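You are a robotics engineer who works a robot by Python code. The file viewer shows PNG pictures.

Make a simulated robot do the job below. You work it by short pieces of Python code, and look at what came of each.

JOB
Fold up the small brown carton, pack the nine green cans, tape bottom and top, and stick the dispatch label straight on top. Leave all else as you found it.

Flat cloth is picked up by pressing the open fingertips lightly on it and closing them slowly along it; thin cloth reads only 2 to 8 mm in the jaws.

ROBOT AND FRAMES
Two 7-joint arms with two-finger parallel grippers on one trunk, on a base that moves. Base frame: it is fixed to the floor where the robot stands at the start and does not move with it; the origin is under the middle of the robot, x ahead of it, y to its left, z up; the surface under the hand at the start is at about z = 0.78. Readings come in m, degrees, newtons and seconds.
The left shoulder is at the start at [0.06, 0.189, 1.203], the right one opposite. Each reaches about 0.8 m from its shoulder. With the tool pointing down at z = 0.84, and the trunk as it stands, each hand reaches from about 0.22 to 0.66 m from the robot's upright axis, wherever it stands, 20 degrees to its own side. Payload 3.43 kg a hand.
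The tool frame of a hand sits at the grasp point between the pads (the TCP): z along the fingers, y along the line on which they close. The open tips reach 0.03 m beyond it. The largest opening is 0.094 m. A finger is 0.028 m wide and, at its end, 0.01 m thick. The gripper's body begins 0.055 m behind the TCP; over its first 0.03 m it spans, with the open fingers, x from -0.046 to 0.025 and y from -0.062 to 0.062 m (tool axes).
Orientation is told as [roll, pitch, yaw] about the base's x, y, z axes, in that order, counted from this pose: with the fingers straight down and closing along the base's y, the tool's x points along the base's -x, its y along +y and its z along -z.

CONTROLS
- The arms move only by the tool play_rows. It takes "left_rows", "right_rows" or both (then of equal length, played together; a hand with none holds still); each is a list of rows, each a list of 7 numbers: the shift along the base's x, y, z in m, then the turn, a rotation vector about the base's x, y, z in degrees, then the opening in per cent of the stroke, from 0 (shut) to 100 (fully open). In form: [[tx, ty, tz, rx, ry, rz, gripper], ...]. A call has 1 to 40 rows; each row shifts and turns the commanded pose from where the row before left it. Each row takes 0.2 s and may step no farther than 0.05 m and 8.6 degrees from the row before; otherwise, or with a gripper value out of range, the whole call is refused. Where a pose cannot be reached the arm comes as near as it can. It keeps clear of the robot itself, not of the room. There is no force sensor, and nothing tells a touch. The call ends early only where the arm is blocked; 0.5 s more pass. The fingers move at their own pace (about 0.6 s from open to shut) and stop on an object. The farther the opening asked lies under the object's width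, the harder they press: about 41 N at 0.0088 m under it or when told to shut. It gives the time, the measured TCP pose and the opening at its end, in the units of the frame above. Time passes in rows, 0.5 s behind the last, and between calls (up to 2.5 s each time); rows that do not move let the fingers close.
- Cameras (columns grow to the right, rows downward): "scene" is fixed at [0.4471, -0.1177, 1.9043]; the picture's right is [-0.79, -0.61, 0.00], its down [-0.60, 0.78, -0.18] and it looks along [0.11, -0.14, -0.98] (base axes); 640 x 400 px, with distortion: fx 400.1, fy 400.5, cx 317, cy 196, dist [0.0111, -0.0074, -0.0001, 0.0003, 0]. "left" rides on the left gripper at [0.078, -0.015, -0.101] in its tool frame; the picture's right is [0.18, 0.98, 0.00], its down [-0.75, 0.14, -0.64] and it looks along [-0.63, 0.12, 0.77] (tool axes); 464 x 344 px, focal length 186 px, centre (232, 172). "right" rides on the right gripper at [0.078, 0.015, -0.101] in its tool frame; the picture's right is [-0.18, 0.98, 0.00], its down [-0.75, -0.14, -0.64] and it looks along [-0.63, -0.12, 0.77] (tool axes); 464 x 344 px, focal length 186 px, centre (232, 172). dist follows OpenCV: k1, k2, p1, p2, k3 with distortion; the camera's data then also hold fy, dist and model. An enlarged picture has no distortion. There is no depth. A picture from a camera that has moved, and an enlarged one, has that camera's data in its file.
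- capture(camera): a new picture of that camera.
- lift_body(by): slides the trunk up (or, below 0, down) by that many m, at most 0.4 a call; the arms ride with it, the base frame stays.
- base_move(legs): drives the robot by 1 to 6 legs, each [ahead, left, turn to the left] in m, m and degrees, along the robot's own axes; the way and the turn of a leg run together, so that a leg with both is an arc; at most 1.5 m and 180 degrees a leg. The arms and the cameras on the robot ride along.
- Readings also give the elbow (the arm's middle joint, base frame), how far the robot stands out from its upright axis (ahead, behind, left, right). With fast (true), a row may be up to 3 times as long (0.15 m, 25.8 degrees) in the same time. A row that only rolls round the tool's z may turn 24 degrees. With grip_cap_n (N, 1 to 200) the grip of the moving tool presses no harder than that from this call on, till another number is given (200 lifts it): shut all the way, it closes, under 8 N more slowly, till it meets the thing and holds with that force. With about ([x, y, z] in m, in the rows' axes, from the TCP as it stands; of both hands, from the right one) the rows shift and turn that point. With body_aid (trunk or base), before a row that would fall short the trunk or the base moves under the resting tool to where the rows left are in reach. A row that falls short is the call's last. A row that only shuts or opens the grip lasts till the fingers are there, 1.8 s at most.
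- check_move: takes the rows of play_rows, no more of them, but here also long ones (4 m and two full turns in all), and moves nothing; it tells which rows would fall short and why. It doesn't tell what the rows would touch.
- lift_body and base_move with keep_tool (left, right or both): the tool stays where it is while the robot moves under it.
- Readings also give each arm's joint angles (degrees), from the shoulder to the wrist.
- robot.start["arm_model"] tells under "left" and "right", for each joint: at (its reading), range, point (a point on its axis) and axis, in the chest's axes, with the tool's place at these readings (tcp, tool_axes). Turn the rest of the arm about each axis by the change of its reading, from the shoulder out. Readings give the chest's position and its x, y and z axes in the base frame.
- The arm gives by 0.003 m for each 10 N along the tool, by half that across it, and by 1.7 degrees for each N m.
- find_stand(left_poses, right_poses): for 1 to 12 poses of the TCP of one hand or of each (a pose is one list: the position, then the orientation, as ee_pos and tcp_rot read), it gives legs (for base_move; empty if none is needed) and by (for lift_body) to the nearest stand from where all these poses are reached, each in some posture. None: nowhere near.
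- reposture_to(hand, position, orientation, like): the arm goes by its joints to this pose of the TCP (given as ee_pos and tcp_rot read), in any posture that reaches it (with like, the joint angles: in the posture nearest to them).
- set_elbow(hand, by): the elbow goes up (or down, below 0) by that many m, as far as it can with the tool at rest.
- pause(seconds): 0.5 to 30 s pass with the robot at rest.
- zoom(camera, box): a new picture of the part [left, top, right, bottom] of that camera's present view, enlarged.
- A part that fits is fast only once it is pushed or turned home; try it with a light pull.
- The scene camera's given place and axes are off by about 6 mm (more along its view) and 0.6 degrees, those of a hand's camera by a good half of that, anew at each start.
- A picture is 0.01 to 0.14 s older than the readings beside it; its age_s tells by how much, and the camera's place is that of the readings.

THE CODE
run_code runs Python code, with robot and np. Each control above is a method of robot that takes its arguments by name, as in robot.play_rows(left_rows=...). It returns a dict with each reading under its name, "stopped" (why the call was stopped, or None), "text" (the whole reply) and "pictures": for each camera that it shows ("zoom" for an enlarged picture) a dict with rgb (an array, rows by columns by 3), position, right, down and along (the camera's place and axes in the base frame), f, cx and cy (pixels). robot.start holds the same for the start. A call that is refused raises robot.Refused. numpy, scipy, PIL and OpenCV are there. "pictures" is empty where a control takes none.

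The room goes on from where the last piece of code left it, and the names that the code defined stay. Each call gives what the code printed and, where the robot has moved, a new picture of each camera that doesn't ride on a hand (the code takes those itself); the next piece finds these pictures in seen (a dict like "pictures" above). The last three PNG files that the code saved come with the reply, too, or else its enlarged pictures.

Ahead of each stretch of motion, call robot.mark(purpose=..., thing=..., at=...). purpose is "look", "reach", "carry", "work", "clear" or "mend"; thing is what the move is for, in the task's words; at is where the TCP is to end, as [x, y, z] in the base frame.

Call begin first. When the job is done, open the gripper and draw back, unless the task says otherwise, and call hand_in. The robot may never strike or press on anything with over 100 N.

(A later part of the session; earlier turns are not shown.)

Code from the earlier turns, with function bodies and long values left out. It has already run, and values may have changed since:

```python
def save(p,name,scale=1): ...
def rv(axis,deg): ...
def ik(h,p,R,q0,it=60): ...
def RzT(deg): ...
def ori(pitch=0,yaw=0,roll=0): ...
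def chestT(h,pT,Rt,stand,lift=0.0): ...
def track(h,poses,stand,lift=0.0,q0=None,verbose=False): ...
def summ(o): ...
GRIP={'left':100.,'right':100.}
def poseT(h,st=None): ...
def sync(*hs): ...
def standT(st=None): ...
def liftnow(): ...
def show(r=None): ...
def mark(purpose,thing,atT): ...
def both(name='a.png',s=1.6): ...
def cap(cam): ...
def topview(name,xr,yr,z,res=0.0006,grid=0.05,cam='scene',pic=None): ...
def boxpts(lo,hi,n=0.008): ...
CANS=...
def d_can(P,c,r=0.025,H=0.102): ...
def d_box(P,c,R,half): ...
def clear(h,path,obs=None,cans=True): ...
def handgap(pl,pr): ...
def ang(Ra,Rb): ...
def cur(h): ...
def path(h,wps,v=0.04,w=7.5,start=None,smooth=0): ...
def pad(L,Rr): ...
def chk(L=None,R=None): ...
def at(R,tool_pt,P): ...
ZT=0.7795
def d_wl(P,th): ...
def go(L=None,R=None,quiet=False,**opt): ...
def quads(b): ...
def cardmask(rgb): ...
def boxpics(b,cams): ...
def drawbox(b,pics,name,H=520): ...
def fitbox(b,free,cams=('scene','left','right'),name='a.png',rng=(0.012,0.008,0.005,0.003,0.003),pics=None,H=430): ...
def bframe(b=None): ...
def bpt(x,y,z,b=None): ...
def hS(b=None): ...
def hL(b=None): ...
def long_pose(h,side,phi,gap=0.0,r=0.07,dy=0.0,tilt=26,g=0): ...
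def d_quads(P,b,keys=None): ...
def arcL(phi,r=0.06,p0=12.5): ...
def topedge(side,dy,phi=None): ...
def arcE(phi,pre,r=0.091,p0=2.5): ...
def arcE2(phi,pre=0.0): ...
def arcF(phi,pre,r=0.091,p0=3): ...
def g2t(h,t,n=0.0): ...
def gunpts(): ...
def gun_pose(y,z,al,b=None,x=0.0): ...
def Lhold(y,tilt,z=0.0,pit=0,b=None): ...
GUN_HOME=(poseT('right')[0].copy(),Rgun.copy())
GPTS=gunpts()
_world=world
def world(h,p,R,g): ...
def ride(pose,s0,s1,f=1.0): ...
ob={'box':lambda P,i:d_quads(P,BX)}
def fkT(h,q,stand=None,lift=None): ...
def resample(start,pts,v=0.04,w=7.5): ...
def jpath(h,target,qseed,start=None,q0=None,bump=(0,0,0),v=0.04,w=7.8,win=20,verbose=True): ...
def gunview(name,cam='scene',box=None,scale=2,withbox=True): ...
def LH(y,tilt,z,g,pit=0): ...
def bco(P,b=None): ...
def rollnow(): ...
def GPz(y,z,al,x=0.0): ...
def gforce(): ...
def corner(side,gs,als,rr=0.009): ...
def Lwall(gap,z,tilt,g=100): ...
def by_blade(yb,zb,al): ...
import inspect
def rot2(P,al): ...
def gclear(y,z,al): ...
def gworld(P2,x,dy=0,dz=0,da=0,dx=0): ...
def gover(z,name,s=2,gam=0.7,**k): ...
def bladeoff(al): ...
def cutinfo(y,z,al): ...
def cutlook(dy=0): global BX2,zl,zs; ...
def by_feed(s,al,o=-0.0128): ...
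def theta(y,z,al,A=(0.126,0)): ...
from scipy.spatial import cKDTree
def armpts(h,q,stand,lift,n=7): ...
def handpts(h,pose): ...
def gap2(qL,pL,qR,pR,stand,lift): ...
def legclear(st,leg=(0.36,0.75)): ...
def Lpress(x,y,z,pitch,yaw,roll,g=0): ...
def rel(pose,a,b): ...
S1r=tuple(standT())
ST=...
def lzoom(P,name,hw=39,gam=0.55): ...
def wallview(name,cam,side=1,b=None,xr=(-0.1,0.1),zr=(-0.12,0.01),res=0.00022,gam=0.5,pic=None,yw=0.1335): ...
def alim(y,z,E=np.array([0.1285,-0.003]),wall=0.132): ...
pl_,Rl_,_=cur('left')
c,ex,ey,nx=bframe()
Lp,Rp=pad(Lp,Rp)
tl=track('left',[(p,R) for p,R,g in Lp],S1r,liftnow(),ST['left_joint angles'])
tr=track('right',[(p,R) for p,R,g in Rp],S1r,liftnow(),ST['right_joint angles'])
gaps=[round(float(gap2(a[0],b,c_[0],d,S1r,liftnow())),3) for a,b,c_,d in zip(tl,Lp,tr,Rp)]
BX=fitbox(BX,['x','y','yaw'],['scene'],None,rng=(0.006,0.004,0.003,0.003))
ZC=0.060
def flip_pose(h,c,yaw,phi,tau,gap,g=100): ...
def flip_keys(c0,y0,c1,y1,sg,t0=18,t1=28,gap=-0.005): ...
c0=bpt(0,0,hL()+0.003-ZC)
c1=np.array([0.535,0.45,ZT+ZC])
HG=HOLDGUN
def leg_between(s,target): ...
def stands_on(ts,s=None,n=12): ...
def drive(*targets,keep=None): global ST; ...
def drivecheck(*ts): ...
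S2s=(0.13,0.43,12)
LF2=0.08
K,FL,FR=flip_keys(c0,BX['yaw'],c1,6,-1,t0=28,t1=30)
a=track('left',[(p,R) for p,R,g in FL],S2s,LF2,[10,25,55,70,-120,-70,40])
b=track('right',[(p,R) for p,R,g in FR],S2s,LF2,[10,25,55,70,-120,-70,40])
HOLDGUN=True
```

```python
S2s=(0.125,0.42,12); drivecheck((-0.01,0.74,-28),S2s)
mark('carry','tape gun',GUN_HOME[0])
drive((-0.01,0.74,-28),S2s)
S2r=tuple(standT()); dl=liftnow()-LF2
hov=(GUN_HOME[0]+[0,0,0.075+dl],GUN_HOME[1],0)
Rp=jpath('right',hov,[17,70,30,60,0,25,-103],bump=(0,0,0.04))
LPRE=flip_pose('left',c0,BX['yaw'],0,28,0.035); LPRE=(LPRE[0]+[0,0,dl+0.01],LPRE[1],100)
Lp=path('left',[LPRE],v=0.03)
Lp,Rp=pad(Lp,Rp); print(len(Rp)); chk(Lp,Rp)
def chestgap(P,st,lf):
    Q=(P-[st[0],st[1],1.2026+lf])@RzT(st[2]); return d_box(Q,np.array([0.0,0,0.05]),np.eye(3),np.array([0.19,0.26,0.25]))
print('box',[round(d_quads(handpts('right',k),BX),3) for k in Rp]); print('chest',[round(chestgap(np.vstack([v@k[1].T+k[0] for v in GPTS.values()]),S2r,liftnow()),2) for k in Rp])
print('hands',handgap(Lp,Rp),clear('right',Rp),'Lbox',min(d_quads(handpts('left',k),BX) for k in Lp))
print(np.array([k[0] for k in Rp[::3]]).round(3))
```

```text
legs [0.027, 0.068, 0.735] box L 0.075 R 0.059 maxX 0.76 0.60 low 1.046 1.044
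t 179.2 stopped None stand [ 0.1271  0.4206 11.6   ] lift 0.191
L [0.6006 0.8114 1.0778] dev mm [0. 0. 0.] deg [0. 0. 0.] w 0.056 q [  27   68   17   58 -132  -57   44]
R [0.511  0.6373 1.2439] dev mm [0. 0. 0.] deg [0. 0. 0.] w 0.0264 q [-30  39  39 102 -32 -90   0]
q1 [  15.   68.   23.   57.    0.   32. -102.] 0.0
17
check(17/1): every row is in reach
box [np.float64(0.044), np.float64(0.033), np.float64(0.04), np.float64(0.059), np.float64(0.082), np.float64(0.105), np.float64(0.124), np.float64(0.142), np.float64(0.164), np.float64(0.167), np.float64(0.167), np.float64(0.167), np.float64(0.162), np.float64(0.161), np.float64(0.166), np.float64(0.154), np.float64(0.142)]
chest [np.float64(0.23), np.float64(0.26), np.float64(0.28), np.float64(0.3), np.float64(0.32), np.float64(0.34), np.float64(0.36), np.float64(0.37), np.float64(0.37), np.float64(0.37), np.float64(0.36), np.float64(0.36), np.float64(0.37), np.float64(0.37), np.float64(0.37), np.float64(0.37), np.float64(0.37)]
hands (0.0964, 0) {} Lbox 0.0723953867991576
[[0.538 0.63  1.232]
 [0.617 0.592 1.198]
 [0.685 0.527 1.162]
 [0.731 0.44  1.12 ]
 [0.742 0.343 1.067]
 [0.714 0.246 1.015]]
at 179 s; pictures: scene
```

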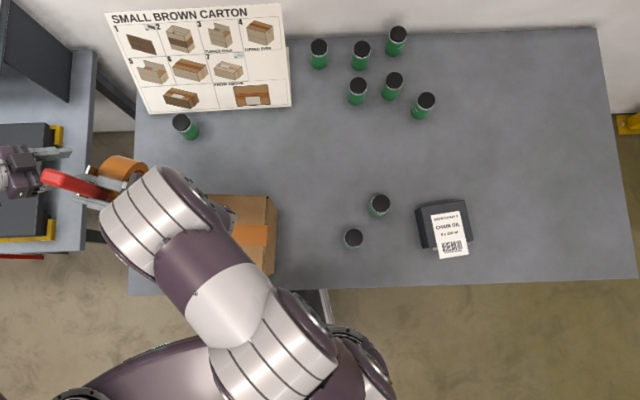

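```python
print(ob.keys(),[round(float(handpts('right',k)[:,0].max()),2) for k in Rp],[round(float(handpts('right',k)[:,2].min()),2) for k in Rp])
cl=clear('right',Rp,ob); print(cl)
assert not cl
mark('carry','tape gun',GUN_HOME[0])
go(Lp,Rp)
topview('a.png',(0.6,0.95),(-0.1,0.42),0.82,res=0.0005)
```

```text
dict_keys(['box']) [0.63, 0.66, 0.69, 0.72, 0.74, 0.76, 0.78, 0.79, 0.81, 0.82, 0.83, 0.83, 0.83, 0.83, 0.82, 0.81, 0.79] [1.03, 1.02, 1.01, 1.0, 0.99, 0.99, 0.99, 0.99, 0.99, 1.0, 1.0, 1.0, 1.0, 0.99, 0.99, 0.98, 0.97]
{}
t 183.6 stopped None stand [ 0.1271  0.4206 11.6   ] lift 0.191
L [0.4676 0.7218 1.0605] dev mm [-1.4 -0.9  0.1] deg [-0.  -0.1 -0. ] w 0.094 q [  30   71   24   64 -140  -78   15]
R [0.6964 0.214  1.0052] dev mm [-2.3 -2.1  2.4] deg [ 0.  -0.3  0. ] w 0.0264 q [  15   69   15   67    0   29 -101]
at 184 s; pictures: scene, a.png
```

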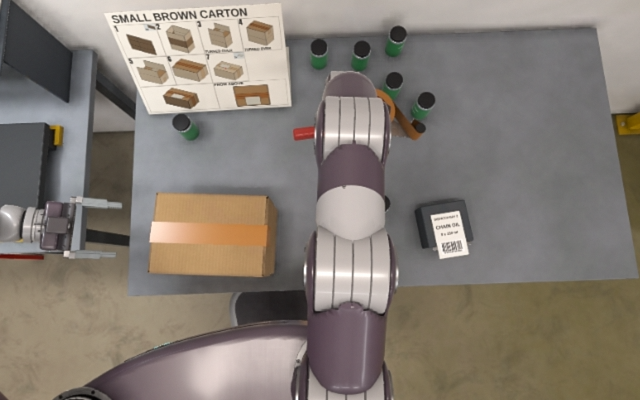

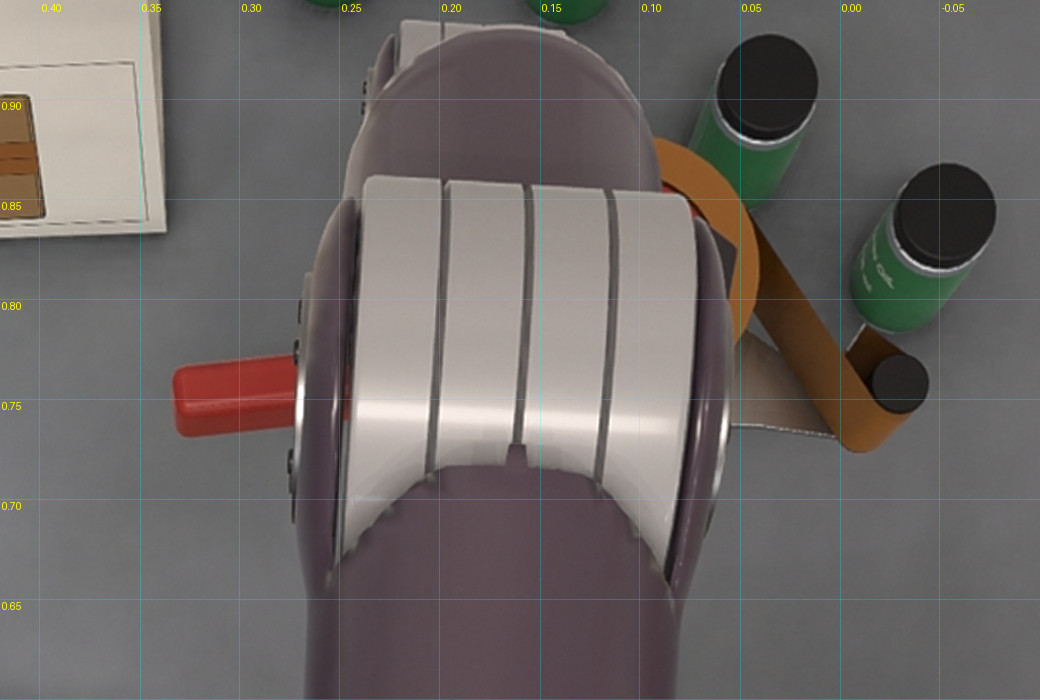

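```python
mark('carry','tape gun',GUN_HOME[0])
ST=robot.lift_body(by=float(LF2-liftnow())); sync(); show()
H0=GUN_HOME[0]
Rp=path('right',[(H0+[0,0,0.012],GUN_HOME[1],0,2),(H0+[0,0,0.003],None,0,1),(H0+[0,0,-0.0005],None,0,1)])
go(None,Rp)
```

```text
t 185.6 stopped None stand [ 0.1271  0.4206 11.6   ] lift 0.082
L [0.4664 0.7224 0.95  ] dev mm [0. 0. 0.] deg [0. 0. 0.] w 0.094 q [  30   71   25   63 -140  -78   15]
R [0.696  0.2147 0.8958] dev mm [0. 0. 0.] deg [0. 0. 0.] w 0.0264 q [  15   69   16   66    0   29 -101]
t 186.6 stopped None stand [ 0.1271  0.4206 11.6   ] lift 0.083
L [0.4677 0.7235 0.9498] dev mm [ 1.2  1.  -0.2] deg [-0. -0. -0.] w 0.094 q [  30   71   24   63 -140  -78   15]
R [0.6985 0.2156 0.8179] dev mm [-0.2 -0.6  1.7] deg [-1.7 -0.4 -0.2] w 0.0265 q [ 14  85  13  52  -3  29 -97]
at 187 s; pictures: scene
```

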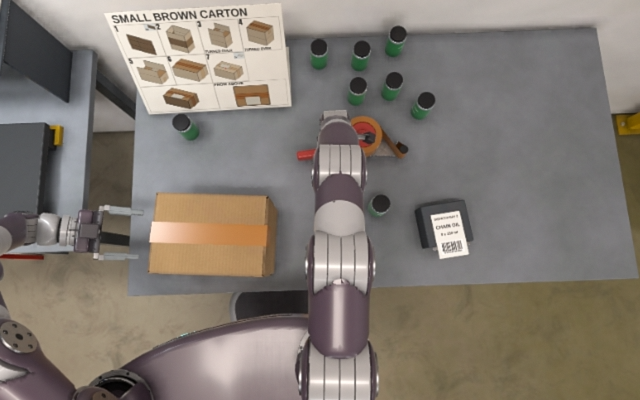

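```python
mark('clear','tape gun',H0+[0,0,0.1])
HOLDGUN=False
pr,Rr,_=cur('right')
R1=path('right',[(pr+[0,0,0.001],None,55,2),(pr+[0,0,0.03],None,55,1),(pr+[-0.005,0,0.07],None,60,1)])
GUNW=np.vstack([v@GUN_HOME[1].T+GUN_HOME[0] for v in GPTS.values()]); tG=cKDTree(GUNW)
ob={'box':lambda P,i:d_quads(P,BX),'gun':lambda P,i:tG.query(P)[0].min()}
RPRE=flip_pose('right',c0,BX['yaw'],0,34,0.03); RPRE=(RPRE[0]+[0,0,0.02],RPRE[1],100)
q_up=track('right',[R1[-1][:2]],S2r,liftnow(),ST['right_joint angles'])[0][0]
for bump in [(0,0,0.04),(0,0,0.08),(0,-0.03,0.1)]:
    R2=jpath('right',RPRE,[32,45,65,82,-100,-59,-13],start=R1[-1],q0=q_up,bump=bump)
    print(bump,len(R2),clear('right',R2,ob)); 
R2=jpath('right',RPRE,[32,45,65,82,-100,-59,-13],start=R1[-1],q0=q_up,bump=(0,0,0.06))
print(np.array([k[0] for k in R2[::2]]).round(3)); chk(None,R1+R2)
```

```text
q1 [  34.   38.   63.   89. -103.  -53.  -12.] 0.0
(0, 0, 0.04) 13 {('fin', 'box'): (0.0292, 12)}
q1 [  34.   38.   63.   89. -103.  -53.  -12.] 0.0
(0, 0, 0.08) 13 {('fin', 'box'): (0.0292, 12)}
q1 [  34.   38.   63.   89. -103.  -53.  -12.] 0.0
(0, -0.03, 0.1) 14 {('fin', 'box'): (0.0292, 13)}
q1 [  34.   38.   63.   89. -103.  -53.  -12.] 0.0
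[[0.684 0.191 0.91 ]
 [0.65  0.146 0.943]
 [0.628 0.17  0.943]
 [0.598 0.218 0.941]
 [0.556 0.263 0.943]
 [0.505 0.3   0.949]
 [0.448 0.328 0.962]]
check(17/1): every row is in reach
at 187 s; pictures: scene
```

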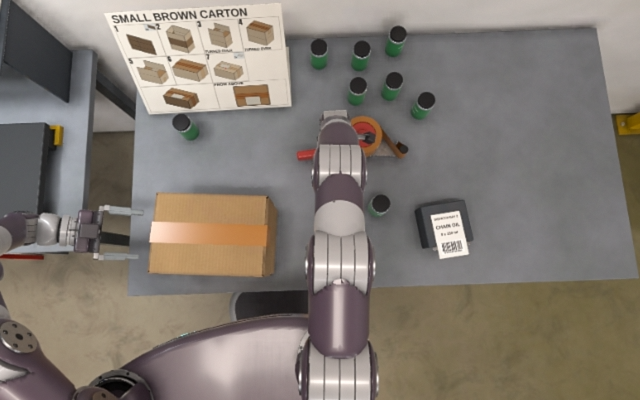

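```python
mark('clear','tape gun',R1[-1][0])
go(None,R1,quiet=True)
mark('reach','small brown carton',R2[-1][0])
go(None,R2)
BX=fitbox(BX,['x','y','yaw'],['scene','left','right'],'fit.png')
both('a.png')
```

```text
t 192.2 stopped None stand [ 0.1271  0.4206 11.6   ] lift 0.083
L [0.467  0.7221 0.9493] dev mm [ 0.5 -0.3 -0.7] deg [0. 0. 0.] w 0.094 q [  30   71   24   63 -140  -78   15]
R [0.4483 0.3289 0.9617] dev mm [ 0.6  1.3 -0.3] deg [ 0.3 -0.1  0.2] w 0.0933 q [ 33  58  30 113 -94 -52 -25]
{'x': 0.461, 'y': 0.5226, 'yaw': -4.3} n [191, 77, 101] med mm 1.0
at 192 s; pictures: scene, fit.png, a.png
```

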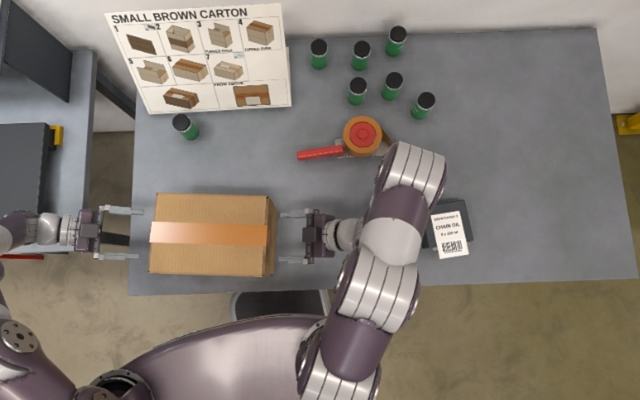

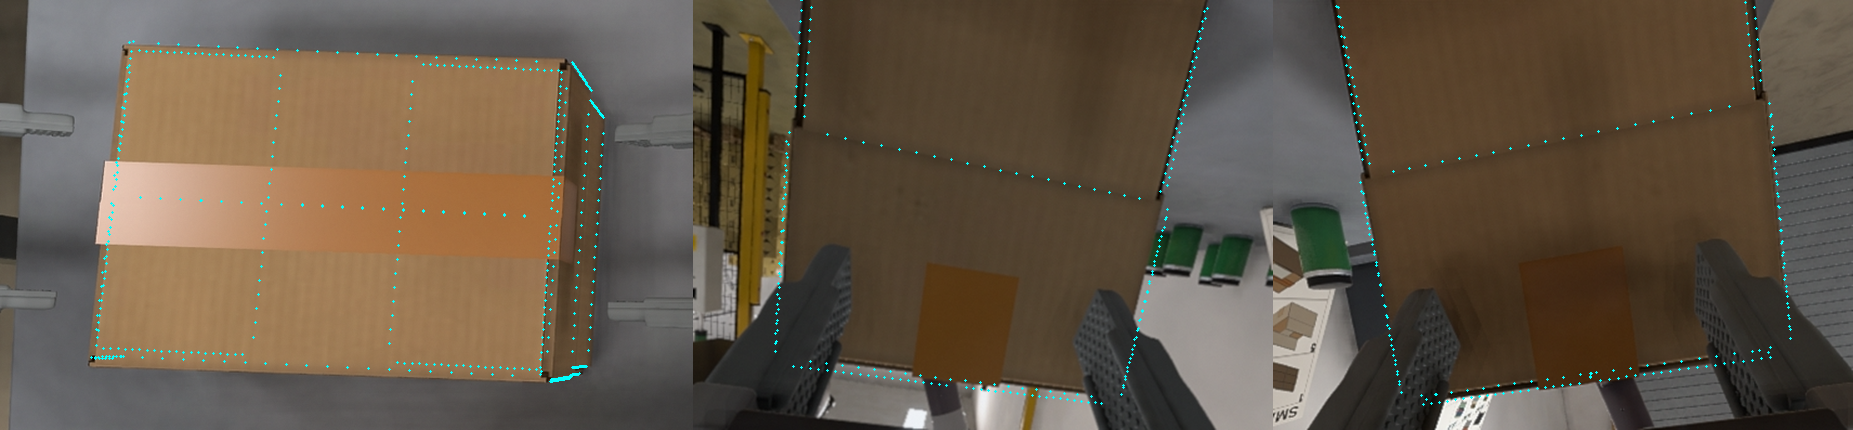

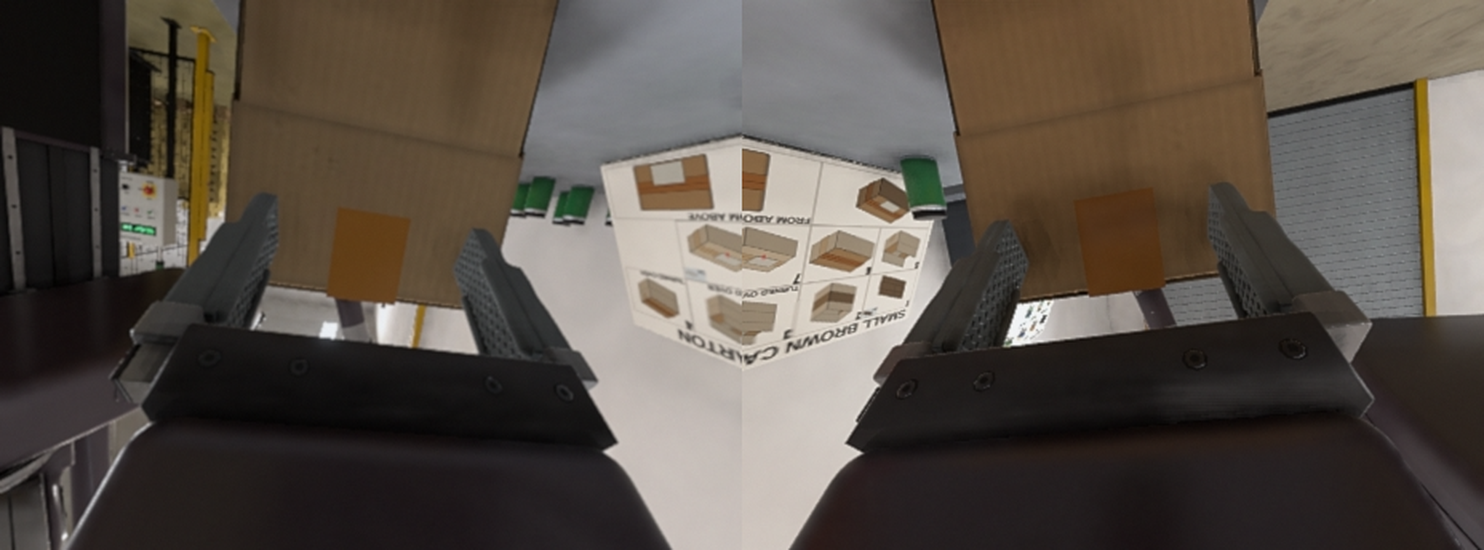

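```python
BX.update(x=0.460,y=0.5226,yaw=-3.7); ZC=0.056
c0=bpt(0,0,hL()+0.003-ZC); c1=np.array([0.535,0.45,ZT+ZC]); Y1=6
def flip_keys(c0,y0,c1,y1,sg=-1,t0=32,t1=30,gap=-0.005):
    zu=ZT+0.205; K=[(c0,y0,0,t0),(np.r_[c0[:2],c0[2]+0.015],y0,0,t0),(np.r_[c0[:2],c0[2]+0.04],y0,sg*3,t0*0.95),(np.r_[c0[:2],zu],y0,sg*8,t0*0.87)]
    for ph in np.linspace(8,180,28)[1:]:
        f_=np.clip((ph-25)/155,0,1); e=3*f_**2-2*f_**3; z=zu-0.08*np.clip((ph-75)/105,0,1)
        K.append((np.r_[c0[:2]+(c1[:2]-c0[:2])*e,z],y0+(y1-y0)*e,sg*ph,np.interp(ph,[8,70,105,180],[t0*0.87,0,0,-t1*0.85])))
    K+=[(np.r_[c1[:2],c1[2]+0.035],y1,sg*180,-t1*0.95),(np.r_[c1[:2],c1[2]+0.010],y1,sg*180,-t1)]
    return K,[flip_pose('left',c,y,p,t,gap) for c,y,p,t in K],[flip_pose('right',c,y,p,t,gap) for c,y,p,t in K]
K,FL,FR=flip_keys(c0,BX['yaw'],c1,Y1)
a=track('left',[(p,R) for p,R,g in FL],S2r,liftnow(),ST['left_joint angles']); b=track('right',[(p,R) for p,R,g in FR],S2r,liftnow(),ST['right_joint angles'])
print('L',summ(a),a[0][0].round(),a[-1][0].round(),'R',summ(b),b[0][0].round(),b[-1][0].round())
print(clear('right',FR,{'gun':ob['gun']}),clear('left',FL))
BP=boxpts(np.array([-0.095,-0.134,-(0.2057-ZC)]),np.array([0.095,0.134,ZC]),0.02)
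lo=[];ch=[];cn=[]
for c,y,ph,t in K:
    P=BP@(RzT(y)@rv([0,1,0],ph)).T+c; lo.append(round(P[:,2].min()-ZT,3)); ch.append(round(chestgap(P,S2r,liftnow()),2)); cn.append(round(min([d_can(P,cc) for cc in CANS.values()]+[tG.query(P)[0].min()]),2))
print([float(x) for x in lo]); print(min(ch),min(cn))
print('max turn/row',max(ang(p[1],q[1]) for F in (FL,FR) for p,q in zip(F,F[1:])))
AL=path('left',[flip_pose('left',c0,BX['yaw'],0,32,0.008)+(2,),flip_pose('left',c0,BX['yaw'],0,32,0.0)+(1,),FL[0]+(2,)])
AR=path('right',[flip_pose('right',c0,BX['yaw'],0,32,0.008)+(2,),flip_pose('right',c0,BX['yaw'],0,32,0.0)+(1,),FR[0]+(2,)])
chk(AL+FL[1:],AR+FR[1:])
```

```text
L err 0.000 margin 14 [  24.   66.   28.   69. -135.  -69.   14.] [  14.   75.   58.   22. -120.  -71. -155.] R err 0.000 margin 13 [ 27.  62.  32. 109. -87. -56. -27.] [  33.   72.   63.   23. -126.  -72. -159.]
{('cam', 'cana'): (0.0247, 9), ('body', 'cana'): (0.0298, 32)} {}
[-0.0, 0.015, 0.035, 0.044, 0.036, 0.031, 0.028, 0.028, 0.029, 0.033, 0.039, 0.046, 0.056, 0.068, 0.079, 0.089, 0.097, 0.087, 0.078, 0.07, 0.064, 0.058, 0.055, 0.052, 0.051, 0.052, 0.053, 0.056, 0.059, 0.064, 0.069, 0.035, 0.01]
0.06 0.03
max turn/row 7.15187944138524
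check(37/1): every row is in reach
at 192 s; pictures: scene
```

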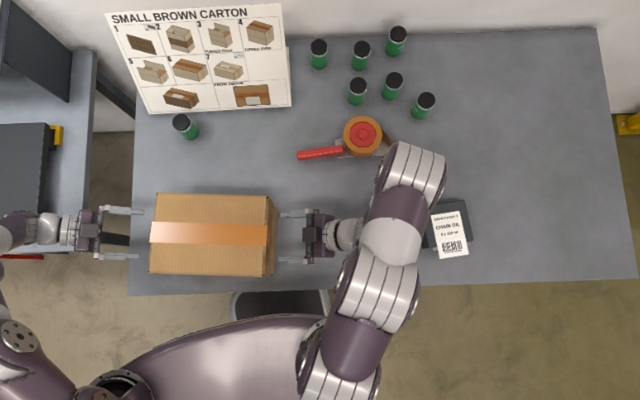

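```python
mark('reach','small brown carton',AR[-1][0])
go(AL,AR)
both('a.png')
```

```text
t 193.6 stopped None stand [ 0.1271  0.4206 11.6   ] lift 0.083
L [0.4717 0.689  0.9461] dev mm [1.4 6.4 1. ] deg [ 0.5  0.  -0.1] w 0.094 q [  25   66   28   68 -137  -70   14]
R [0.4504 0.3583 0.9436] dev mm [ 0.8 -4.3 -1.5] deg [-0.2 -0.  -0.2] w 0.0933 q [ 27  61  32 109 -86 -56 -28]
at 194 s; pictures: scene, a.png
```

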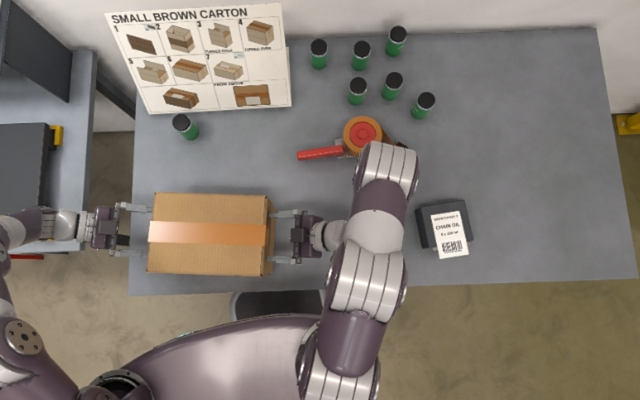

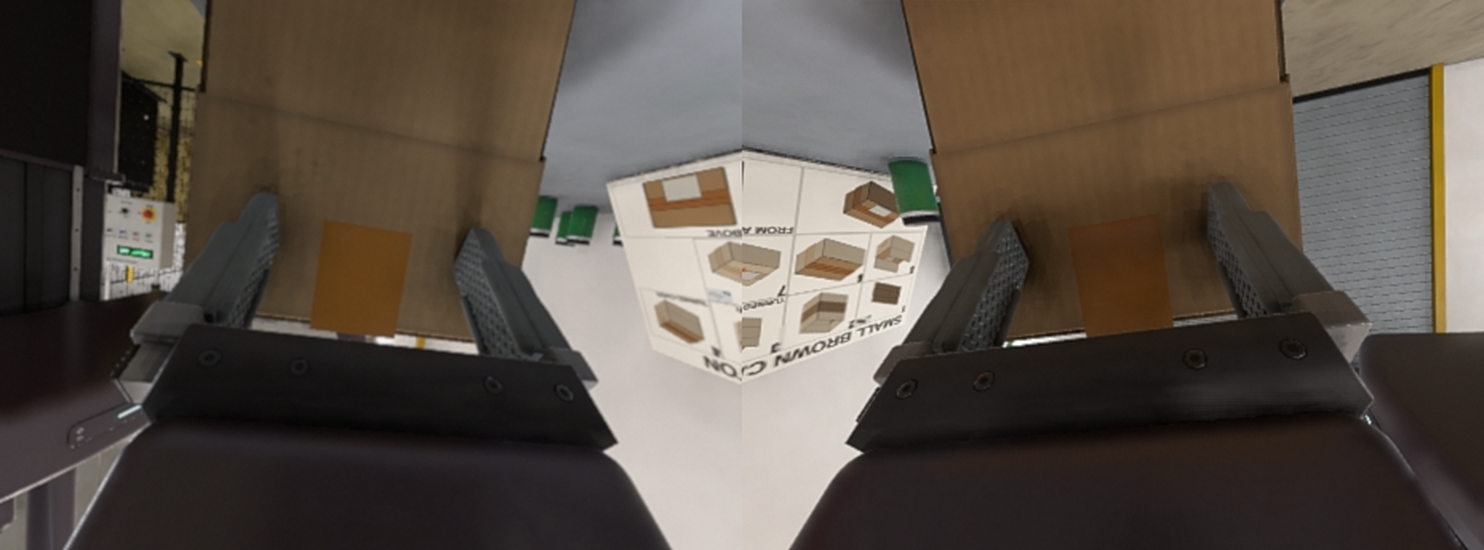

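```python
mark('carry','small brown carton',FR[-1][0])
go(FL[1:],FR[1:])
both('a.png')
```

```text
t 200.6 stopped None stand [ 0.1271  0.4206 11.6   ] lift 0.078
L [0.518  0.6161 0.8623] dev mm [-0.2  6.5  1.8] deg [ 0.4 -0.3 -0.1] w 0.094 q [  15   74   48   38 -120  -68 -160]
R [0.5524 0.2843 0.8591] dev mm [ 0.6 -6.1 -1.4] deg [-0.3 -0.1 -0.1] w 0.0934 q [  33   76   37   56 -122  -65 -169]
at 201 s; pictures: scene, a.png
```

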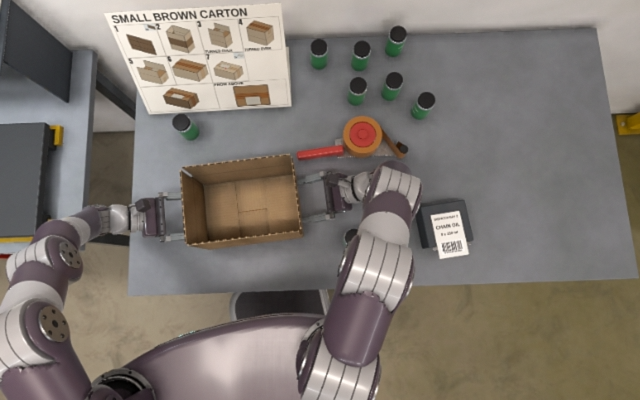

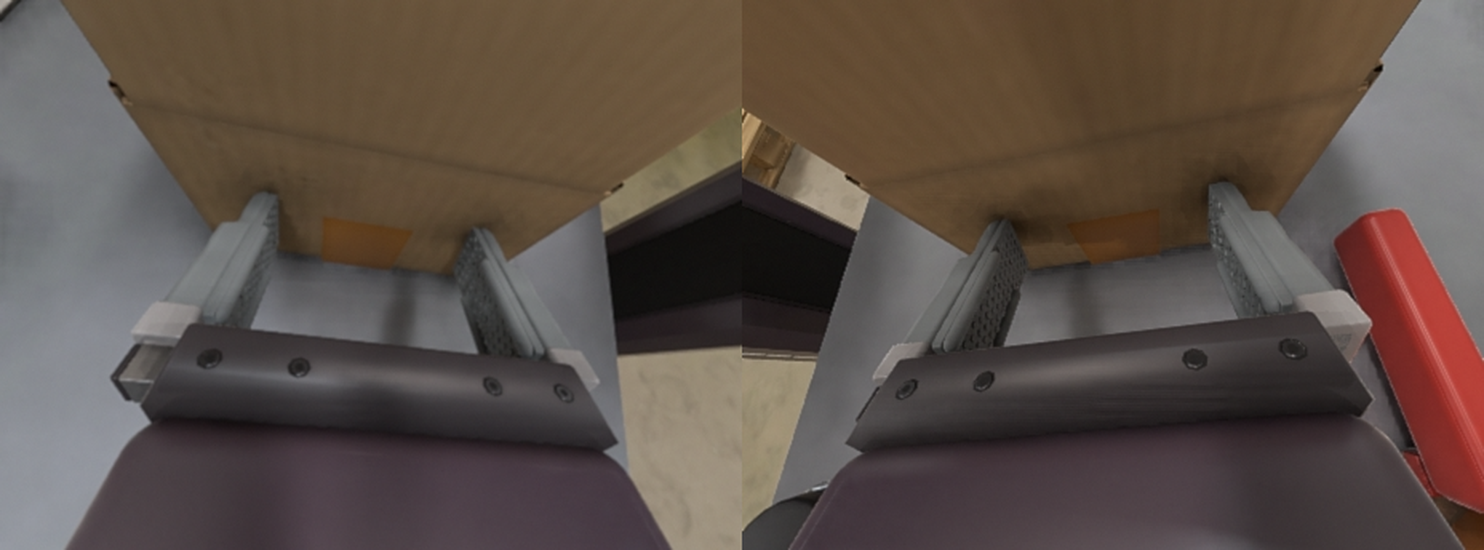

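```python
print(BX); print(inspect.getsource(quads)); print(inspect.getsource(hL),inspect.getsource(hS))
b=dict(BX); b.update(x=0.535,y=0.45,yaw=6,z0=0.013,tN=0,tF=0,tL=0,tR=0,bN=90,bF=90,bL=90,bR=90)
BXn=fitbox(b,['x','y','yaw','z0','rx','ry'],['scene','left','right'],'fit.png')
```

```text
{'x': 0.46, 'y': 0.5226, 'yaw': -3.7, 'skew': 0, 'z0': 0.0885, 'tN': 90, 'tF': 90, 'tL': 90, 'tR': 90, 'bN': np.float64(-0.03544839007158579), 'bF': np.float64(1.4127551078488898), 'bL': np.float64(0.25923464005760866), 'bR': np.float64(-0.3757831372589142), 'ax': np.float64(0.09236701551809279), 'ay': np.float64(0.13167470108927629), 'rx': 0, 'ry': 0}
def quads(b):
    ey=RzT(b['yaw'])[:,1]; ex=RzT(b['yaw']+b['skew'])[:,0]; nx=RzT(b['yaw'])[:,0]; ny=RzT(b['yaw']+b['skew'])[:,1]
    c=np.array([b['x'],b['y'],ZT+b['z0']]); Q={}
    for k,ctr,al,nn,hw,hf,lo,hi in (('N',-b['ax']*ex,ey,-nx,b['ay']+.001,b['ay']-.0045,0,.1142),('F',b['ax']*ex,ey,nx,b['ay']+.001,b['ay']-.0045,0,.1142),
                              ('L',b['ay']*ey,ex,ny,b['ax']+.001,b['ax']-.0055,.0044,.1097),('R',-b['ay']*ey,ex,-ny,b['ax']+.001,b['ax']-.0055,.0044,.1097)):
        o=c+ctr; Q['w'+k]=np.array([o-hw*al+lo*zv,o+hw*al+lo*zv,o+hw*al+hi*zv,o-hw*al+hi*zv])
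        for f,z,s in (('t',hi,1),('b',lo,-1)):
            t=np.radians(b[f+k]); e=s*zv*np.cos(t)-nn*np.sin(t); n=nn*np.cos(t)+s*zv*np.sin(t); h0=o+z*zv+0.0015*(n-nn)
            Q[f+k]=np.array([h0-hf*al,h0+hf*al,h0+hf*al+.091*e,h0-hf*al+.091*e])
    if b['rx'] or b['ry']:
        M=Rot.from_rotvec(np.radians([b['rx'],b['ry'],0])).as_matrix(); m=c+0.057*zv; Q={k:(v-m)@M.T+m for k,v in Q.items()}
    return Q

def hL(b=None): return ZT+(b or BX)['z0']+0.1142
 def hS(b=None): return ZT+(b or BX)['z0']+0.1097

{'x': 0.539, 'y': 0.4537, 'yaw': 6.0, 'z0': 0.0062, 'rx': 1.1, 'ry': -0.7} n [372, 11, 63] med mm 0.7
at 201 s; pictures: fit.png
```

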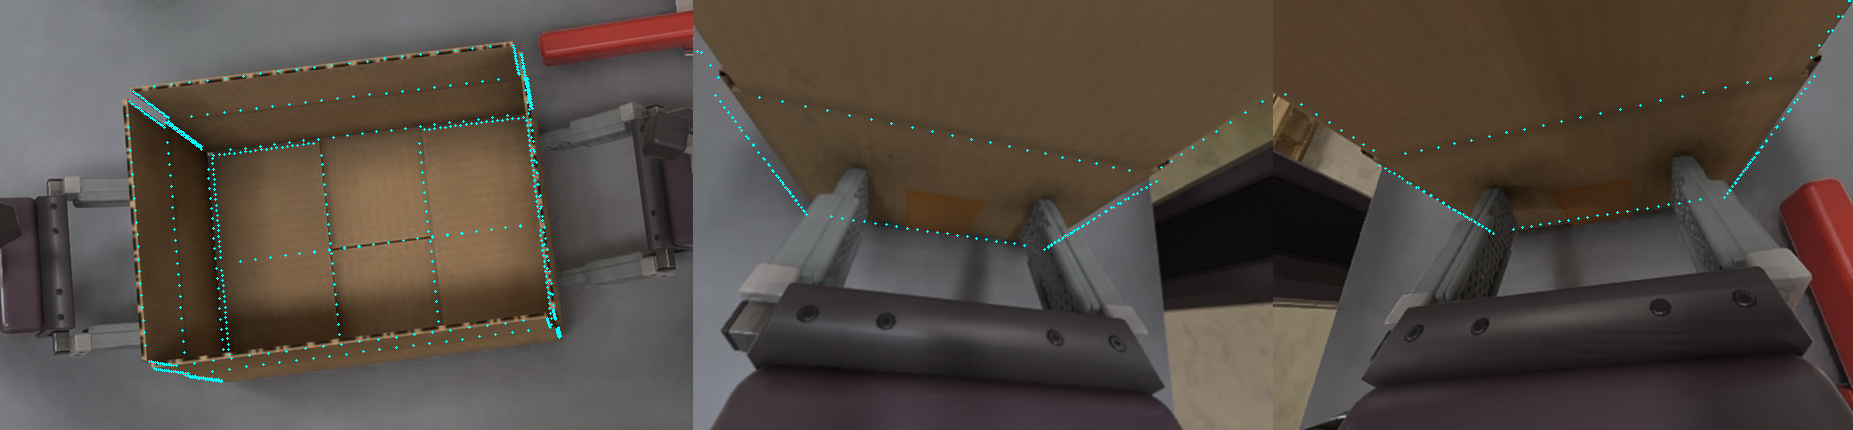

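```python
BXU=dict(BXn); BXU.update(x=0.537,y=0.452,yaw=6,z0=0.003,rx=0,ry=0)
HGR=0.081
def can_pose(xy,zfloor,pitch,yaw,roll,g):
    R=ori(pitch,yaw,roll); return (at(R,[0,0,0.015],[xy[0],xy[1],zfloor+HGR]),R,g)
def slotxy(x,y,b=None): return bpt(x,y,0,b or BXU)[:2]
def floorz(y): return ZT+(0.0065 if abs(y)>0.04 else 0.0032)
keysU=['wN','wF','wL','wR','tN','tF','tL','tR']
for x in (-0.058,0,0.058):
    row=[]
    for roll in (0,180):
        for pitch in (-20,-10,0,10,15,20,25,30,35,40):
            p=can_pose(slotxy(x,0.0),floorz(0.068),pitch,6,roll,62); W=_world('right',*p)
            row.append((roll,pitch,round(1000*min(d_quads(W['body'],BXU,keysU),d_quads(W['cam'],BXU,keysU)))))
    print(x,[r for r in row if r[2]>=2])
print(CANS)
```

```text
-0.058 [(0, -20, 2), (0, -10, 12), (0, 0, 6), (180, -10, 4)]
0 [(180, 15, 11)]
0.058 [(0, 10, 4), (0, 15, 2), (180, 0, 6), (180, 10, 12), (180, 15, 3), (180, 20, 2), (180, 25, 8), (180, 30, 15), (180, 35, 11)]
{'a': (0.451, 0.178), 'b': (0.534, 0.095), 'c': (0.776, 0.636), 'd': (0.978, 0.25), 'e': (0.972, 0.13), 'f': (1.015, 0.026), 'g': (0.865, 0.146), 'h': (0.878, 0.046), 'i': (0.817, -0.037)}
at 201 s; pictures: none, as the robot has not moved
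```

```python
def shoulder(h,st): return np.array(st[:2])+(RzT(st[2])@[0.0585,0.19 if h=='left' else -0.188,0])[:2]
def plane(h,st,xy): d=np.array(xy[:2])-shoulder(h,st); return np.degrees(np.arctan2(d[1],d[0]))
def tryik(h,pose,st,lf,seed):
    q,e,m=ik(h,*chestT(h,pose[0],pose[1],st,lf),seed,it=35); return q,e,m
for st,lf in [((0.27,0.27,30),0.04),((0.27,0.28,20),0.04),((0.25,0.28,25),0.04),((0.27,0.30,15),0.04),((0.27,0.24,20),0.04),((0.27,0.28,20),0.0),((0.27,0.28,20),0.08)]:
    s='%s %.2f leg %.2f: '%(st,lf,legclear(st))
    for n,pitch in (('f',30),('d',30),('e',28),('g',15),('h',15),('i',15)):
        p=can_pose(CANS[n],ZT,pitch,plane('right',st,CANS[n])-18,180,80); q,e,m=tryik('right',p,st,lf,[20,70,30,40,0,30,-160]); s+=' %s %d/%d'%(n,1000*e,m)
    p=can_pose(CANS['c'],ZT,0,6,0,80); q,e,m=tryik('left',p,st,lf,[0,70,30,40,0,30,0]); s+=' c %d/%d'%(1000*e,m)
    for x,y,pitch in ((0.058,0.07,30),(0.058,-0.07,30),(0,0.07,15)):
        for dz in (0,0.23):
            p=can_pose(slotxy(x,y),floorz(y)+dz,pitch,6,180,62); q,e,m=tryik('right',p,st,lf,[-30,50,40,70,30,30,-130]); s+=' |%d/%d j1 %d j6 %d'%(1000*e,m,q[0],q[5])
    print(s)
for pitch,roll in ((0,0),(15,180),(30,180)):
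    p=can_pose(CANS['c'],ZT,pitch,plane('left',S2r,CANS['c'])+(18 if roll else 0),roll,80); print('c from S2',pitch,tryik('left',p,S2r,0.08,[0,70,30,40,0,30,160 if roll else 0]))
```

```text
(0.27, 0.27, 30) 0.04 leg 0.12:  f 0/38 d 0/37 e 0/40 g 0/46 h 0/43 i 0/41 c 12/0 |0/23 j1 -50 j6 31 |0/14 j1 -50 j6 40 |0/15 j1 -42 j6 29 |0/16 j1 -41 j6 29 |0/34 j1 -51 j6 20 |0/16 j1 -51 j6 38
(0.27, 0.28, 20) 0.04 leg 0.14:  f 0/35 d 0/39 e 0/40 g 0/41 h 0/34 i 0/46 c 0/8 |0/23 j1 -57 j6 31 |0/14 j1 -57 j6 40 |0/14 j1 -47 j6 27 |0/18 j1 -47 j6 28 |0/33 j1 -57 j6 21 |0/15 j1 -57 j6 39
(0.25, 0.28, 25) 0.04 leg 0.12:  f 0/31 d 0/39 e 0/40 g 0/39 h 0/32 i 0/45 c 11/0 |0/24 j1 -50 j6 30 |0/16 j1 -50 j6 38 |0/14 j1 -40 j6 27 |0/17 j1 -40 j6 27 |0/34 j1 -51 j6 20 |0/16 j1 -51 j6 38
(0.27, 0.3, 15) 0.04 leg 0.14:  f 0/27 d 0/38 e 0/39 g 0/36 h 0/30 i 0/43 c 0/13 |0/24 j1 -59 j6 30 |0/16 j1 -59 j6 38 |0/14 j1 -49 j6 27 |0/17 j1 -49 j6 26 |0/34 j1 -60 j6 20 |0/16 j1 -60 j6 38
(0.27, 0.24, 20) 0.04 leg 0.18:  f 0/36 d 0/38 e 0/40 g 0/40 h 0/36 i 0/45 c 0/3 |0/21 j1 -58 j6 33 |0/11 j1 -58 j6 43 |0/16 j1 -50 j6 26 |0/23 j1 -50 j6 31 |0/29 j1 -59 j6 25 |0/10 j1 -58 j6 44
(0.27, 0.28, 20) 0.00 leg 0.14:  f 0/34 d 0/38 e 0/39 g 0/36 h 0/30 i 0/43 c 0/7 |0/23 j1 -57 j6 31 |0/11 j1 -57 j6 43 |0/16 j1 -47 j6 26 |0/18 j1 -47 j6 31 |0/32 j1 -57 j6 22 |0/9 j1 -57 j6 45
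(0.27, 0.28, 20) 0.08 leg 0.14:  f 0/27 d 0/36 e 0/38 g 0/45 h 0/38 i 0/47 c 0/7 |0/23 j1 -57 j6 31 |0/17 j1 -57 j6 37 |0/14 j1 -47 j6 28 |0/17 j1 -47 j6 26 |0/34 j1 -57 j6 20 |0/20 j1 -57 j6 34
c from S2 0 (array([ -9.899 , 106.4929, -13.0883,  25.756 ,  -0.0809,  55.    ,   0.0833]), np.float64(0.05300699191601389), np.float64(0.0))
c from S2 15 (array([ -7.0867,  87.3328,  -5.2671,  63.9292,  17.478 ,  16.9322, 172.    ]), np.float64(0.07473489366420942), np.float64(0.0))
c from S2 30 (array([-13.6891,  98.985 ,  -9.0311,  46.7996, 144.1439, -18.4281,  53.4176]), np.float64(4.764774457860366e-07), np.float64(16.96894637648024))
at 201 s; pictures: none, as the robot has not moved
```

```python
SX,SY=0.058,0.069
PLAN={'a':('right',0,-SY,15,180),'b':('right',0,SY,15,180),'c':('left',0,0,15,180),
      'f':('right',SX,-SY,30,180),'d':('right',SX,SY,30,180),'e':('right',SX,0,30,180),
      'i':('right',-SX,-SY,-3,0),'h':('right',-SX,SY,-3,0),'g':('right',-SX,0,-3,0)}
def pickyaw(n,st):
    h,x,y,pitch,roll=PLAN[n]; pl=plane(h,st,CANS[n])
    return pl+(0 if roll==0 else (-20 if h=='right' else 20))+(20 if roll==0 else 0)
for st,lf in [((0.24,0.31,28),0.08),((0.24,0.32,32),0.08),((0.26,0.32,30),0.08),((0.22,0.33,33),0.08),((0.26,0.33,35),0.08)]:
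    s='%s leg %.2f: '%(st,legclear(st))
    for n in 'cfdeihg':
        h,x,y,pitch,roll=PLAN[n]; sd=[10,70,30,40,0,30,-160 if roll else -20]
        q,e,m=tryik(h,can_pose(CANS[n],ZT,pitch,pickyaw(n,st),roll,80),st,lf,sd)
        q2,e2,m2=tryik(h,can_pose(slotxy(x,y),floorz(y),pitch,6,roll,62),st,lf,[-30,50,40,70,30,30,-130 if roll else 40] if h=='right' else sd)
        q3,e3,m3=tryik(h,can_pose(slotxy(x,y),floorz(y)+0.23,pitch,6,roll,62),st,lf,q2)
        s+='\n    %s pick %d/%d j6 %d | place %d/%d %s | up %d/%d j6 %d'%(n,1000*e,m,q[5],1000*e2,m2,q2.round(),1000*e3,m3,q3[5])
    print(s)
```

```text
(0.24, 0.31, 28) leg 0.08: 
    c pick 0/21 j6 33 | place 0/0 [ -40.   63.   17.  111.   10.  -26. -172.] | up 15/0 j6 0
    f pick 3/10 j6 34 | place 0/12 [ -33.   30.   82.   71. -128.   32.    4.] | up 0/18 j6 24
    d pick 0/36 j6 16 | place 0/23 [-46.  43.  71.  47. -78.  28. -39.] | up 0/21 j6 33
    e pick 0/34 j6 15 | place 0/14 [ -41.   34.   80.   57. -102.   27.  -17.] | up 0/26 j6 27
    i pick 0/16 j6 38 | place 0/11 [-32.  21.  84.  75.  51.   3.   3.] | up 0/12 j6 19
    h pick 0/9 j6 45 | place 0/43 [-45.  50.  40.  80.  15.  11.  52.] | up 0/21 j6 33
    g pick 0/16 j6 38 | place 0/35 [-40.  38.  60.  80.  35.   5.  27.] | up 0/22 j6 24
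(0.24, 0.32, 32) leg 0.07: 
    c pick 0/16 j6 38 | place 0/0 [ -45.   74.   -4.  120.   11.  -25. -172.] | up 0/19 j6 7
    f pick 0/17 j6 30 | place 0/19 [ -29.   61.   31.  112.   33.  -48. -152.] | up 16/0 j6 -31
    d pick 0/34 j6 15 | place 0/19 [-43.  39.  75.  50. -83.  28. -32.] | up 0/23 j6 31
    e pick 0/33 j6 15 | place 0/14 [ -37.   33.   81.   62. -110.   28.   -8.] | up 0/24 j6 26
    i pick 0/16 j6 38 | place 0/3 [-28.  15.  92.  73.  59.   3.  -5.] | up 0/10 j6 17
    h pick 0/10 j6 44 | place 0/47 [-42.  47.  45.  82.  22.   8.  46.] | up 0/24 j6 30
    g pick 0/17 j6 37 | place 0/25 [-36.  32.  70.  77.  41.   4.  21.] | up 0/18 j6 21
(0.26, 0.32, 30) leg 0.07: 
    c pick 0/23 j6 28 | place 0/1 [ -44.   57.   29.  106.   12.  -26. -171.] | up 16/0 j6 -2
    f pick 0/28 j6 21 | place 0/22 [ -35.   64.   28.  115.   35.  -48. -149.] | up 15/0 j6 -31
    d pick 0/32 j6 14 | place 0/20 [-47.  39.  75.  50. -81.  29. -32.] | up 0/21 j6 33
    e pick 0/31 j6 14 | place 0/14 [ -43.   33.   80.   63. -106.   29.   -8.] | up 0/25 j6 27
    i pick 0/19 j6 35 | place 0/1 [-34.  14.  93.  73.  62.   3.  -4.] | up 0/9 j6 17
    h pick 0/14 j6 40 | place 0/47 [-47.  48.  43.  83.  23.   8.  48.] | up 0/24 j6 30
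    g pick 0/20 j6 34 | place 0/24 [-42.  31.  70.  77.  43.   4.  23.] | up 0/17 j6 21
(0.22, 0.33, 33) leg 0.08: 
    c pick 13/1 j6 53 | place 4/0 [ -46.   83.  -21.  124.   11.  -21. -172.] | up 0/21 j6 10
    f pick 19/11 j6 36 | place 0/10 [ -22.   28.   84.   74. -138.   35.    9.] | up 0/15 j6 23
    d pick 0/36 j6 16 | place 0/17 [-38.  38.  77.  50. -88.  27. -31.] | up 0/25 j6 29
    e pick 0/35 j6 16 | place 0/13 [ -32.   32.   81.   63. -116.   28.   -6.] | up 0/23 j6 25
    i pick 0/11 j6 43 | place 0/3 [-21.  15.  92.  74.  56.   3.  -8.] | up 0/10 j6 18
    h pick 0/3 j6 51 | place 0/47 [-37.  46.  47.  82.  22.   7.  42.] | up 0/25 j6 29
    g pick 0/13 j6 41 | place 0/23 [-31.  31.  72.  76.  40.   4.  18.] | up 0/17 j6 21
(0.26, 0.33, 35) leg 0.06: 
    c pick 0/21 j6 33 | place 0/0 [ -50.   63.   17.  110.   13.  -25. -171.] | up 0/5 j6 6
    f pick 0/32 j6 20 | place 0/26 [ -31.   62.   34.  115.   33.  -52. -146.] | up 12/0 j6 -32
    d pick 0/30 j6 14 | place 0/17 [-43.  36.  78.  55. -87.  28. -23.] | up 0/23 j6 31
    e pick 0/29 j6 14 | place 0/14 [ -39.   32.   81.   68. -114.   30.    2.] | up 0/21 j6 27
    i pick 0/18 j6 36 | place 0/0 [-29.  12.  95.  78. 138.   4. -80.] | up 0/6 j6 15
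    h pick 0/15 j6 39 | place 0/42 [-43.  42.  52.  82.  33.   5.  39.] | up 0/23 j6 25
    g pick 0/22 j6 32 | place 0/14 [-37.  24.  81.  74.  51.   4.  15.] | up 0/13 j6 18
at 201 s; pictures: none, as the robot has not moved
```

```python
PLAN={'a':('right',0,-SY,15,180),'b':('right',0,SY,15,180),'c':('left',SX,SY,30,180),
      'f':('right',SX,-SY,30,180),'d':('right',SX,0,30,180),'e':('right',0,0,15,180),
      'i':('right',-SX,-SY,-3,0),'h':('right',-SX,SY,-3,0),'g':('right',-SX,0,-3,0)}
Rcard=RzT(3)@rv([0,1,0],20)
ob={'box':lambda P,i:d_quads(P,BXU,keysU),'gun':lambda P,i:tG.query(P)[0].min(),
    'card':lambda P,i:d_box(P,np.array([0.84,0.555,ZT])+Rcard@[0.005,0,0.17],Rcard,np.array([0.005,0.23,0.17])),
    'disp':lambda P,i:d_box(P,np.array([0.47,-0.09,ZT+0.05]),np.eye(3),np.array([0.085,0.07,0.05]))}
cdn=np.r_[c1[:2],c1[2]+0.001]
DL=[flip_pose('left',np.r_[c1[:2],c1[2]+0.005],Y1,-180,-30,-0.005),flip_pose('left',cdn,Y1,-180,-30,-0.005)]
DR=[flip_pose('right',np.r_[c1[:2],c1[2]+0.005],Y1,-180,-30,-0.005),flip_pose('right',cdn,Y1,-180,-30,-0.005)]
def away(h):
    return [flip_pose(h,cdn,Y1,-180,-30,0.004),flip_pose(h,cdn+[0,0,0.01],Y1,-180,-33,0.02),flip_pose(h,cdn+[0,0,0.05],Y1,-180,-39,0.035,90),flip_pose(h,cdn+[0,0,0.095],Y1,-180,-45,0.045,85)]
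UL,UR=away('left'),away('right')
def pick_pose(n,st=None,dz=0,g=78):
    h,x,y,pitch,roll=PLAN[n]; p=can_pose(CANS[n],ZT+dz,pitch,pickyaw(n,st or tuple(standT())),roll,g); return p
lf=liftnow()
qa=track('right',[k[:2] for k in UR],S2r,lf,ST['right_joint angles'])[-1][0]; qc=track('left',[k[:2] for k in UL],S2r,lf,ST['left_joint angles'])[-1][0]
print(qa.round(),qc.round())
for bump in [(0,0,0.03),(0,0,0.07)]:
    JR=jpath('right',pick_pose('a',dz=0.085),[20,30,60,90,20,20,-165],start=UR[-1],q0=qa,bump=bump)
    JL=jpath('left',pick_pose('c',dz=0.085),[10,80,20,30,20,20,-165],start=UL[-1],q0=qc,bump=bump)
    print(len(JR),clear('right',UR[1:]+JR,ob)); print(len(JL),clear('left',UL[1:]+JL,ob))
print(np.array([k[0] for k in JR[::2]]).round(3)); print(np.array([k[0] for k in JL[::2]]).round(3))
```

```text
[  35.   35.   76.   42. -136.  -62. -153.] [  16.   38.   72.   40. -131.  -60. -149.]
q1 [  23.   30.   46.  123.   12.  -33. -165.] 0.0
q1 [ -14.   75.    9.   52.  -37.   20. -124.] 0.0
18 {('fin', 'cana'): (0.0288, 0), ('fin', 'box'): (-0.0014, 5), ('body', 'cana'): (0.0291, 0), ('body', 'canb'): (0.0193, 0)}
18 {('fin', 'box'): (0.0175, 0)}
q1 [  23.   30.   46.  123.   12.  -33. -165.] 0.0
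q1 [ -14.   75.    9.   52.  -37.   20. -124.] 0.0
18 {('fin', 'cana'): (0.0288, 0), ('fin', 'box'): (0.008, 5), ('body', 'cana'): (0.0291, 0), ('body', 'canb'): (0.0193, 0)}
18 {('fin', 'box'): (0.0175, 0)}
[[0.57  0.259 0.972]
 [0.594 0.278 1.007]
 [0.613 0.283 1.031]
 [0.623 0.276 1.042]
 [0.62  0.262 1.04 ]
 [0.603 0.242 1.027]
 [0.573 0.222 1.008]
 [0.53  0.202 0.986]
 [0.477 0.187 0.967]]
[[0.549 0.655 0.966]
 [0.619 0.659 0.997]
 [0.682 0.675 1.03 ]
 [0.735 0.699 1.059]
 [0.77  0.724 1.075]
 [0.782 0.729 1.063]
 [0.783 0.687 1.031]
 [0.776 0.644 0.996]
 [0.767 0.626 0.965]]
at 201 s; pictures: none, as the robot has not moved
```

```python
# can: hand, slot x, slot y, pitch, roll, heading in the carton's frame, pick heading from the arm's plane
PLAN={'a':('right',0,SY,0,0,90,95),'b':('right',-SX,-SY,0,0,0,25),'c':('left',SX,SY,30,180,0,20),
      'h':('right',-SX,SY,0,0,0,-10),'g':('right',-SX,0,0,0,0,-10),'i':('right',0,-SY,15,180,0,-25),'e':('right',0,0,15,180,0,-20),
      'f':('right',SX,-SY,30,180,0,-20),'d':('right',SX,0,30,180,0,-20)}
def pick_pose(n,st=None,dz=0,g=78):
    h,x,y,pitch,roll,hb,hp=PLAN[n]; return can_pose(CANS[n],ZT+dz,pitch,plane(h,st or tuple(standT()),CANS[n])+hp,roll,g)
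def place_pose(n,dz=0,g=44,fx=1,fy=1,d=(0,0)):
    h,x,y,pitch,roll,hb,hp=PLAN[n]; return can_pose(slotxy(x*fx+d[0],y*fy+d[1]),floorz(y)+dz,pitch,BXU['yaw']+hb,roll,g)
def straighten(J,start,bump):
    n=len(J); s=np.arange(1,n+1)/n
    return [(start[0]+(J[-1][0]-start[0])*t+np.array(bump)*np.sin(np.pi*t),k[1],k[2]) for k,t in zip(J,s)]
for n in 'abc':
    W=_world(PLAN[n][0],*place_pose(n,g=62)); print(n,{k:round(d_quads(P,BXU,keysU),4) for k,P in W.items()})
JR=straighten(jpath('right',pick_pose('a',dz=0.085),[23,25,55,115,0,-12,-95],start=UR[-1],q0=qa),UR[-1],(0,-0.02,0.025))
JL=jpath('left',pick_pose('c',dz=0.085),[-14,75,9,52,-37,20,-124],start=UL[-1],q0=qc,bump=(0,0,0.02))
print(len(JR),clear('right',UR[1:]+JR,ob)); print(len(JL),clear('left',UL[1:]+JL,ob))
tr=track('right',[k[:2] for k in UR+JR],S2r,lf,ST['right_joint angles']); print(summ(tr),np.array([t[0] for t in tr[3::3]]).round())
chk(DL+UL+JL,DR+UR+JR)
```

```text
a {'fin': np.float64(0.0457), 'body': np.float64(0.0152), 'cam': np.float64(0.0539)}
b {'fin': np.float64(0.016), 'body': np.float64(0.0032), 'cam': np.float64(0.0075)}
c {'fin': np.float64(0.0132), 'body': np.float64(0.0032), 'cam': np.float64(0.015)}
q1 [ 29.  24.  49. 111.  -0.  -5. -95.] 0.0
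q1 [ -14.   75.    8.   53.  -37.   20. -124.] 0.0
26 {('fin', 'cana'): (0.0288, 0), ('fin', 'box'): (0.021, 0), ('body', 'cana'): (0.0291, 0), ('body', 'canb'): (0.0193, 0)}
18 {('fin', 'box'): (0.0175, 0)}
err 0.000 margin 12 [[  35.   35.   76.   42. -136.  -62. -153.]
 [  41.   27.   79.   55. -122.  -55. -152.]
 [  46.   20.   80.   69. -107.  -49. -150.]
 [  49.   14.   80.   80.  -91.  -44. -146.]
 [  48.    9.   79.   91.  -73.  -39. -142.]
 [  44.    8.   75.  100.  -54.  -35. -135.]
 [  38.    9.   70.  107.  -35.  -29. -126.]
 [  33.   12.   63.  110.  -20.  -21. -114.]
 [  29.   17.   57.  110.   -9.  -11. -101.]]
check(32/1): every row is in reach
at 201 s; pictures: scene
```

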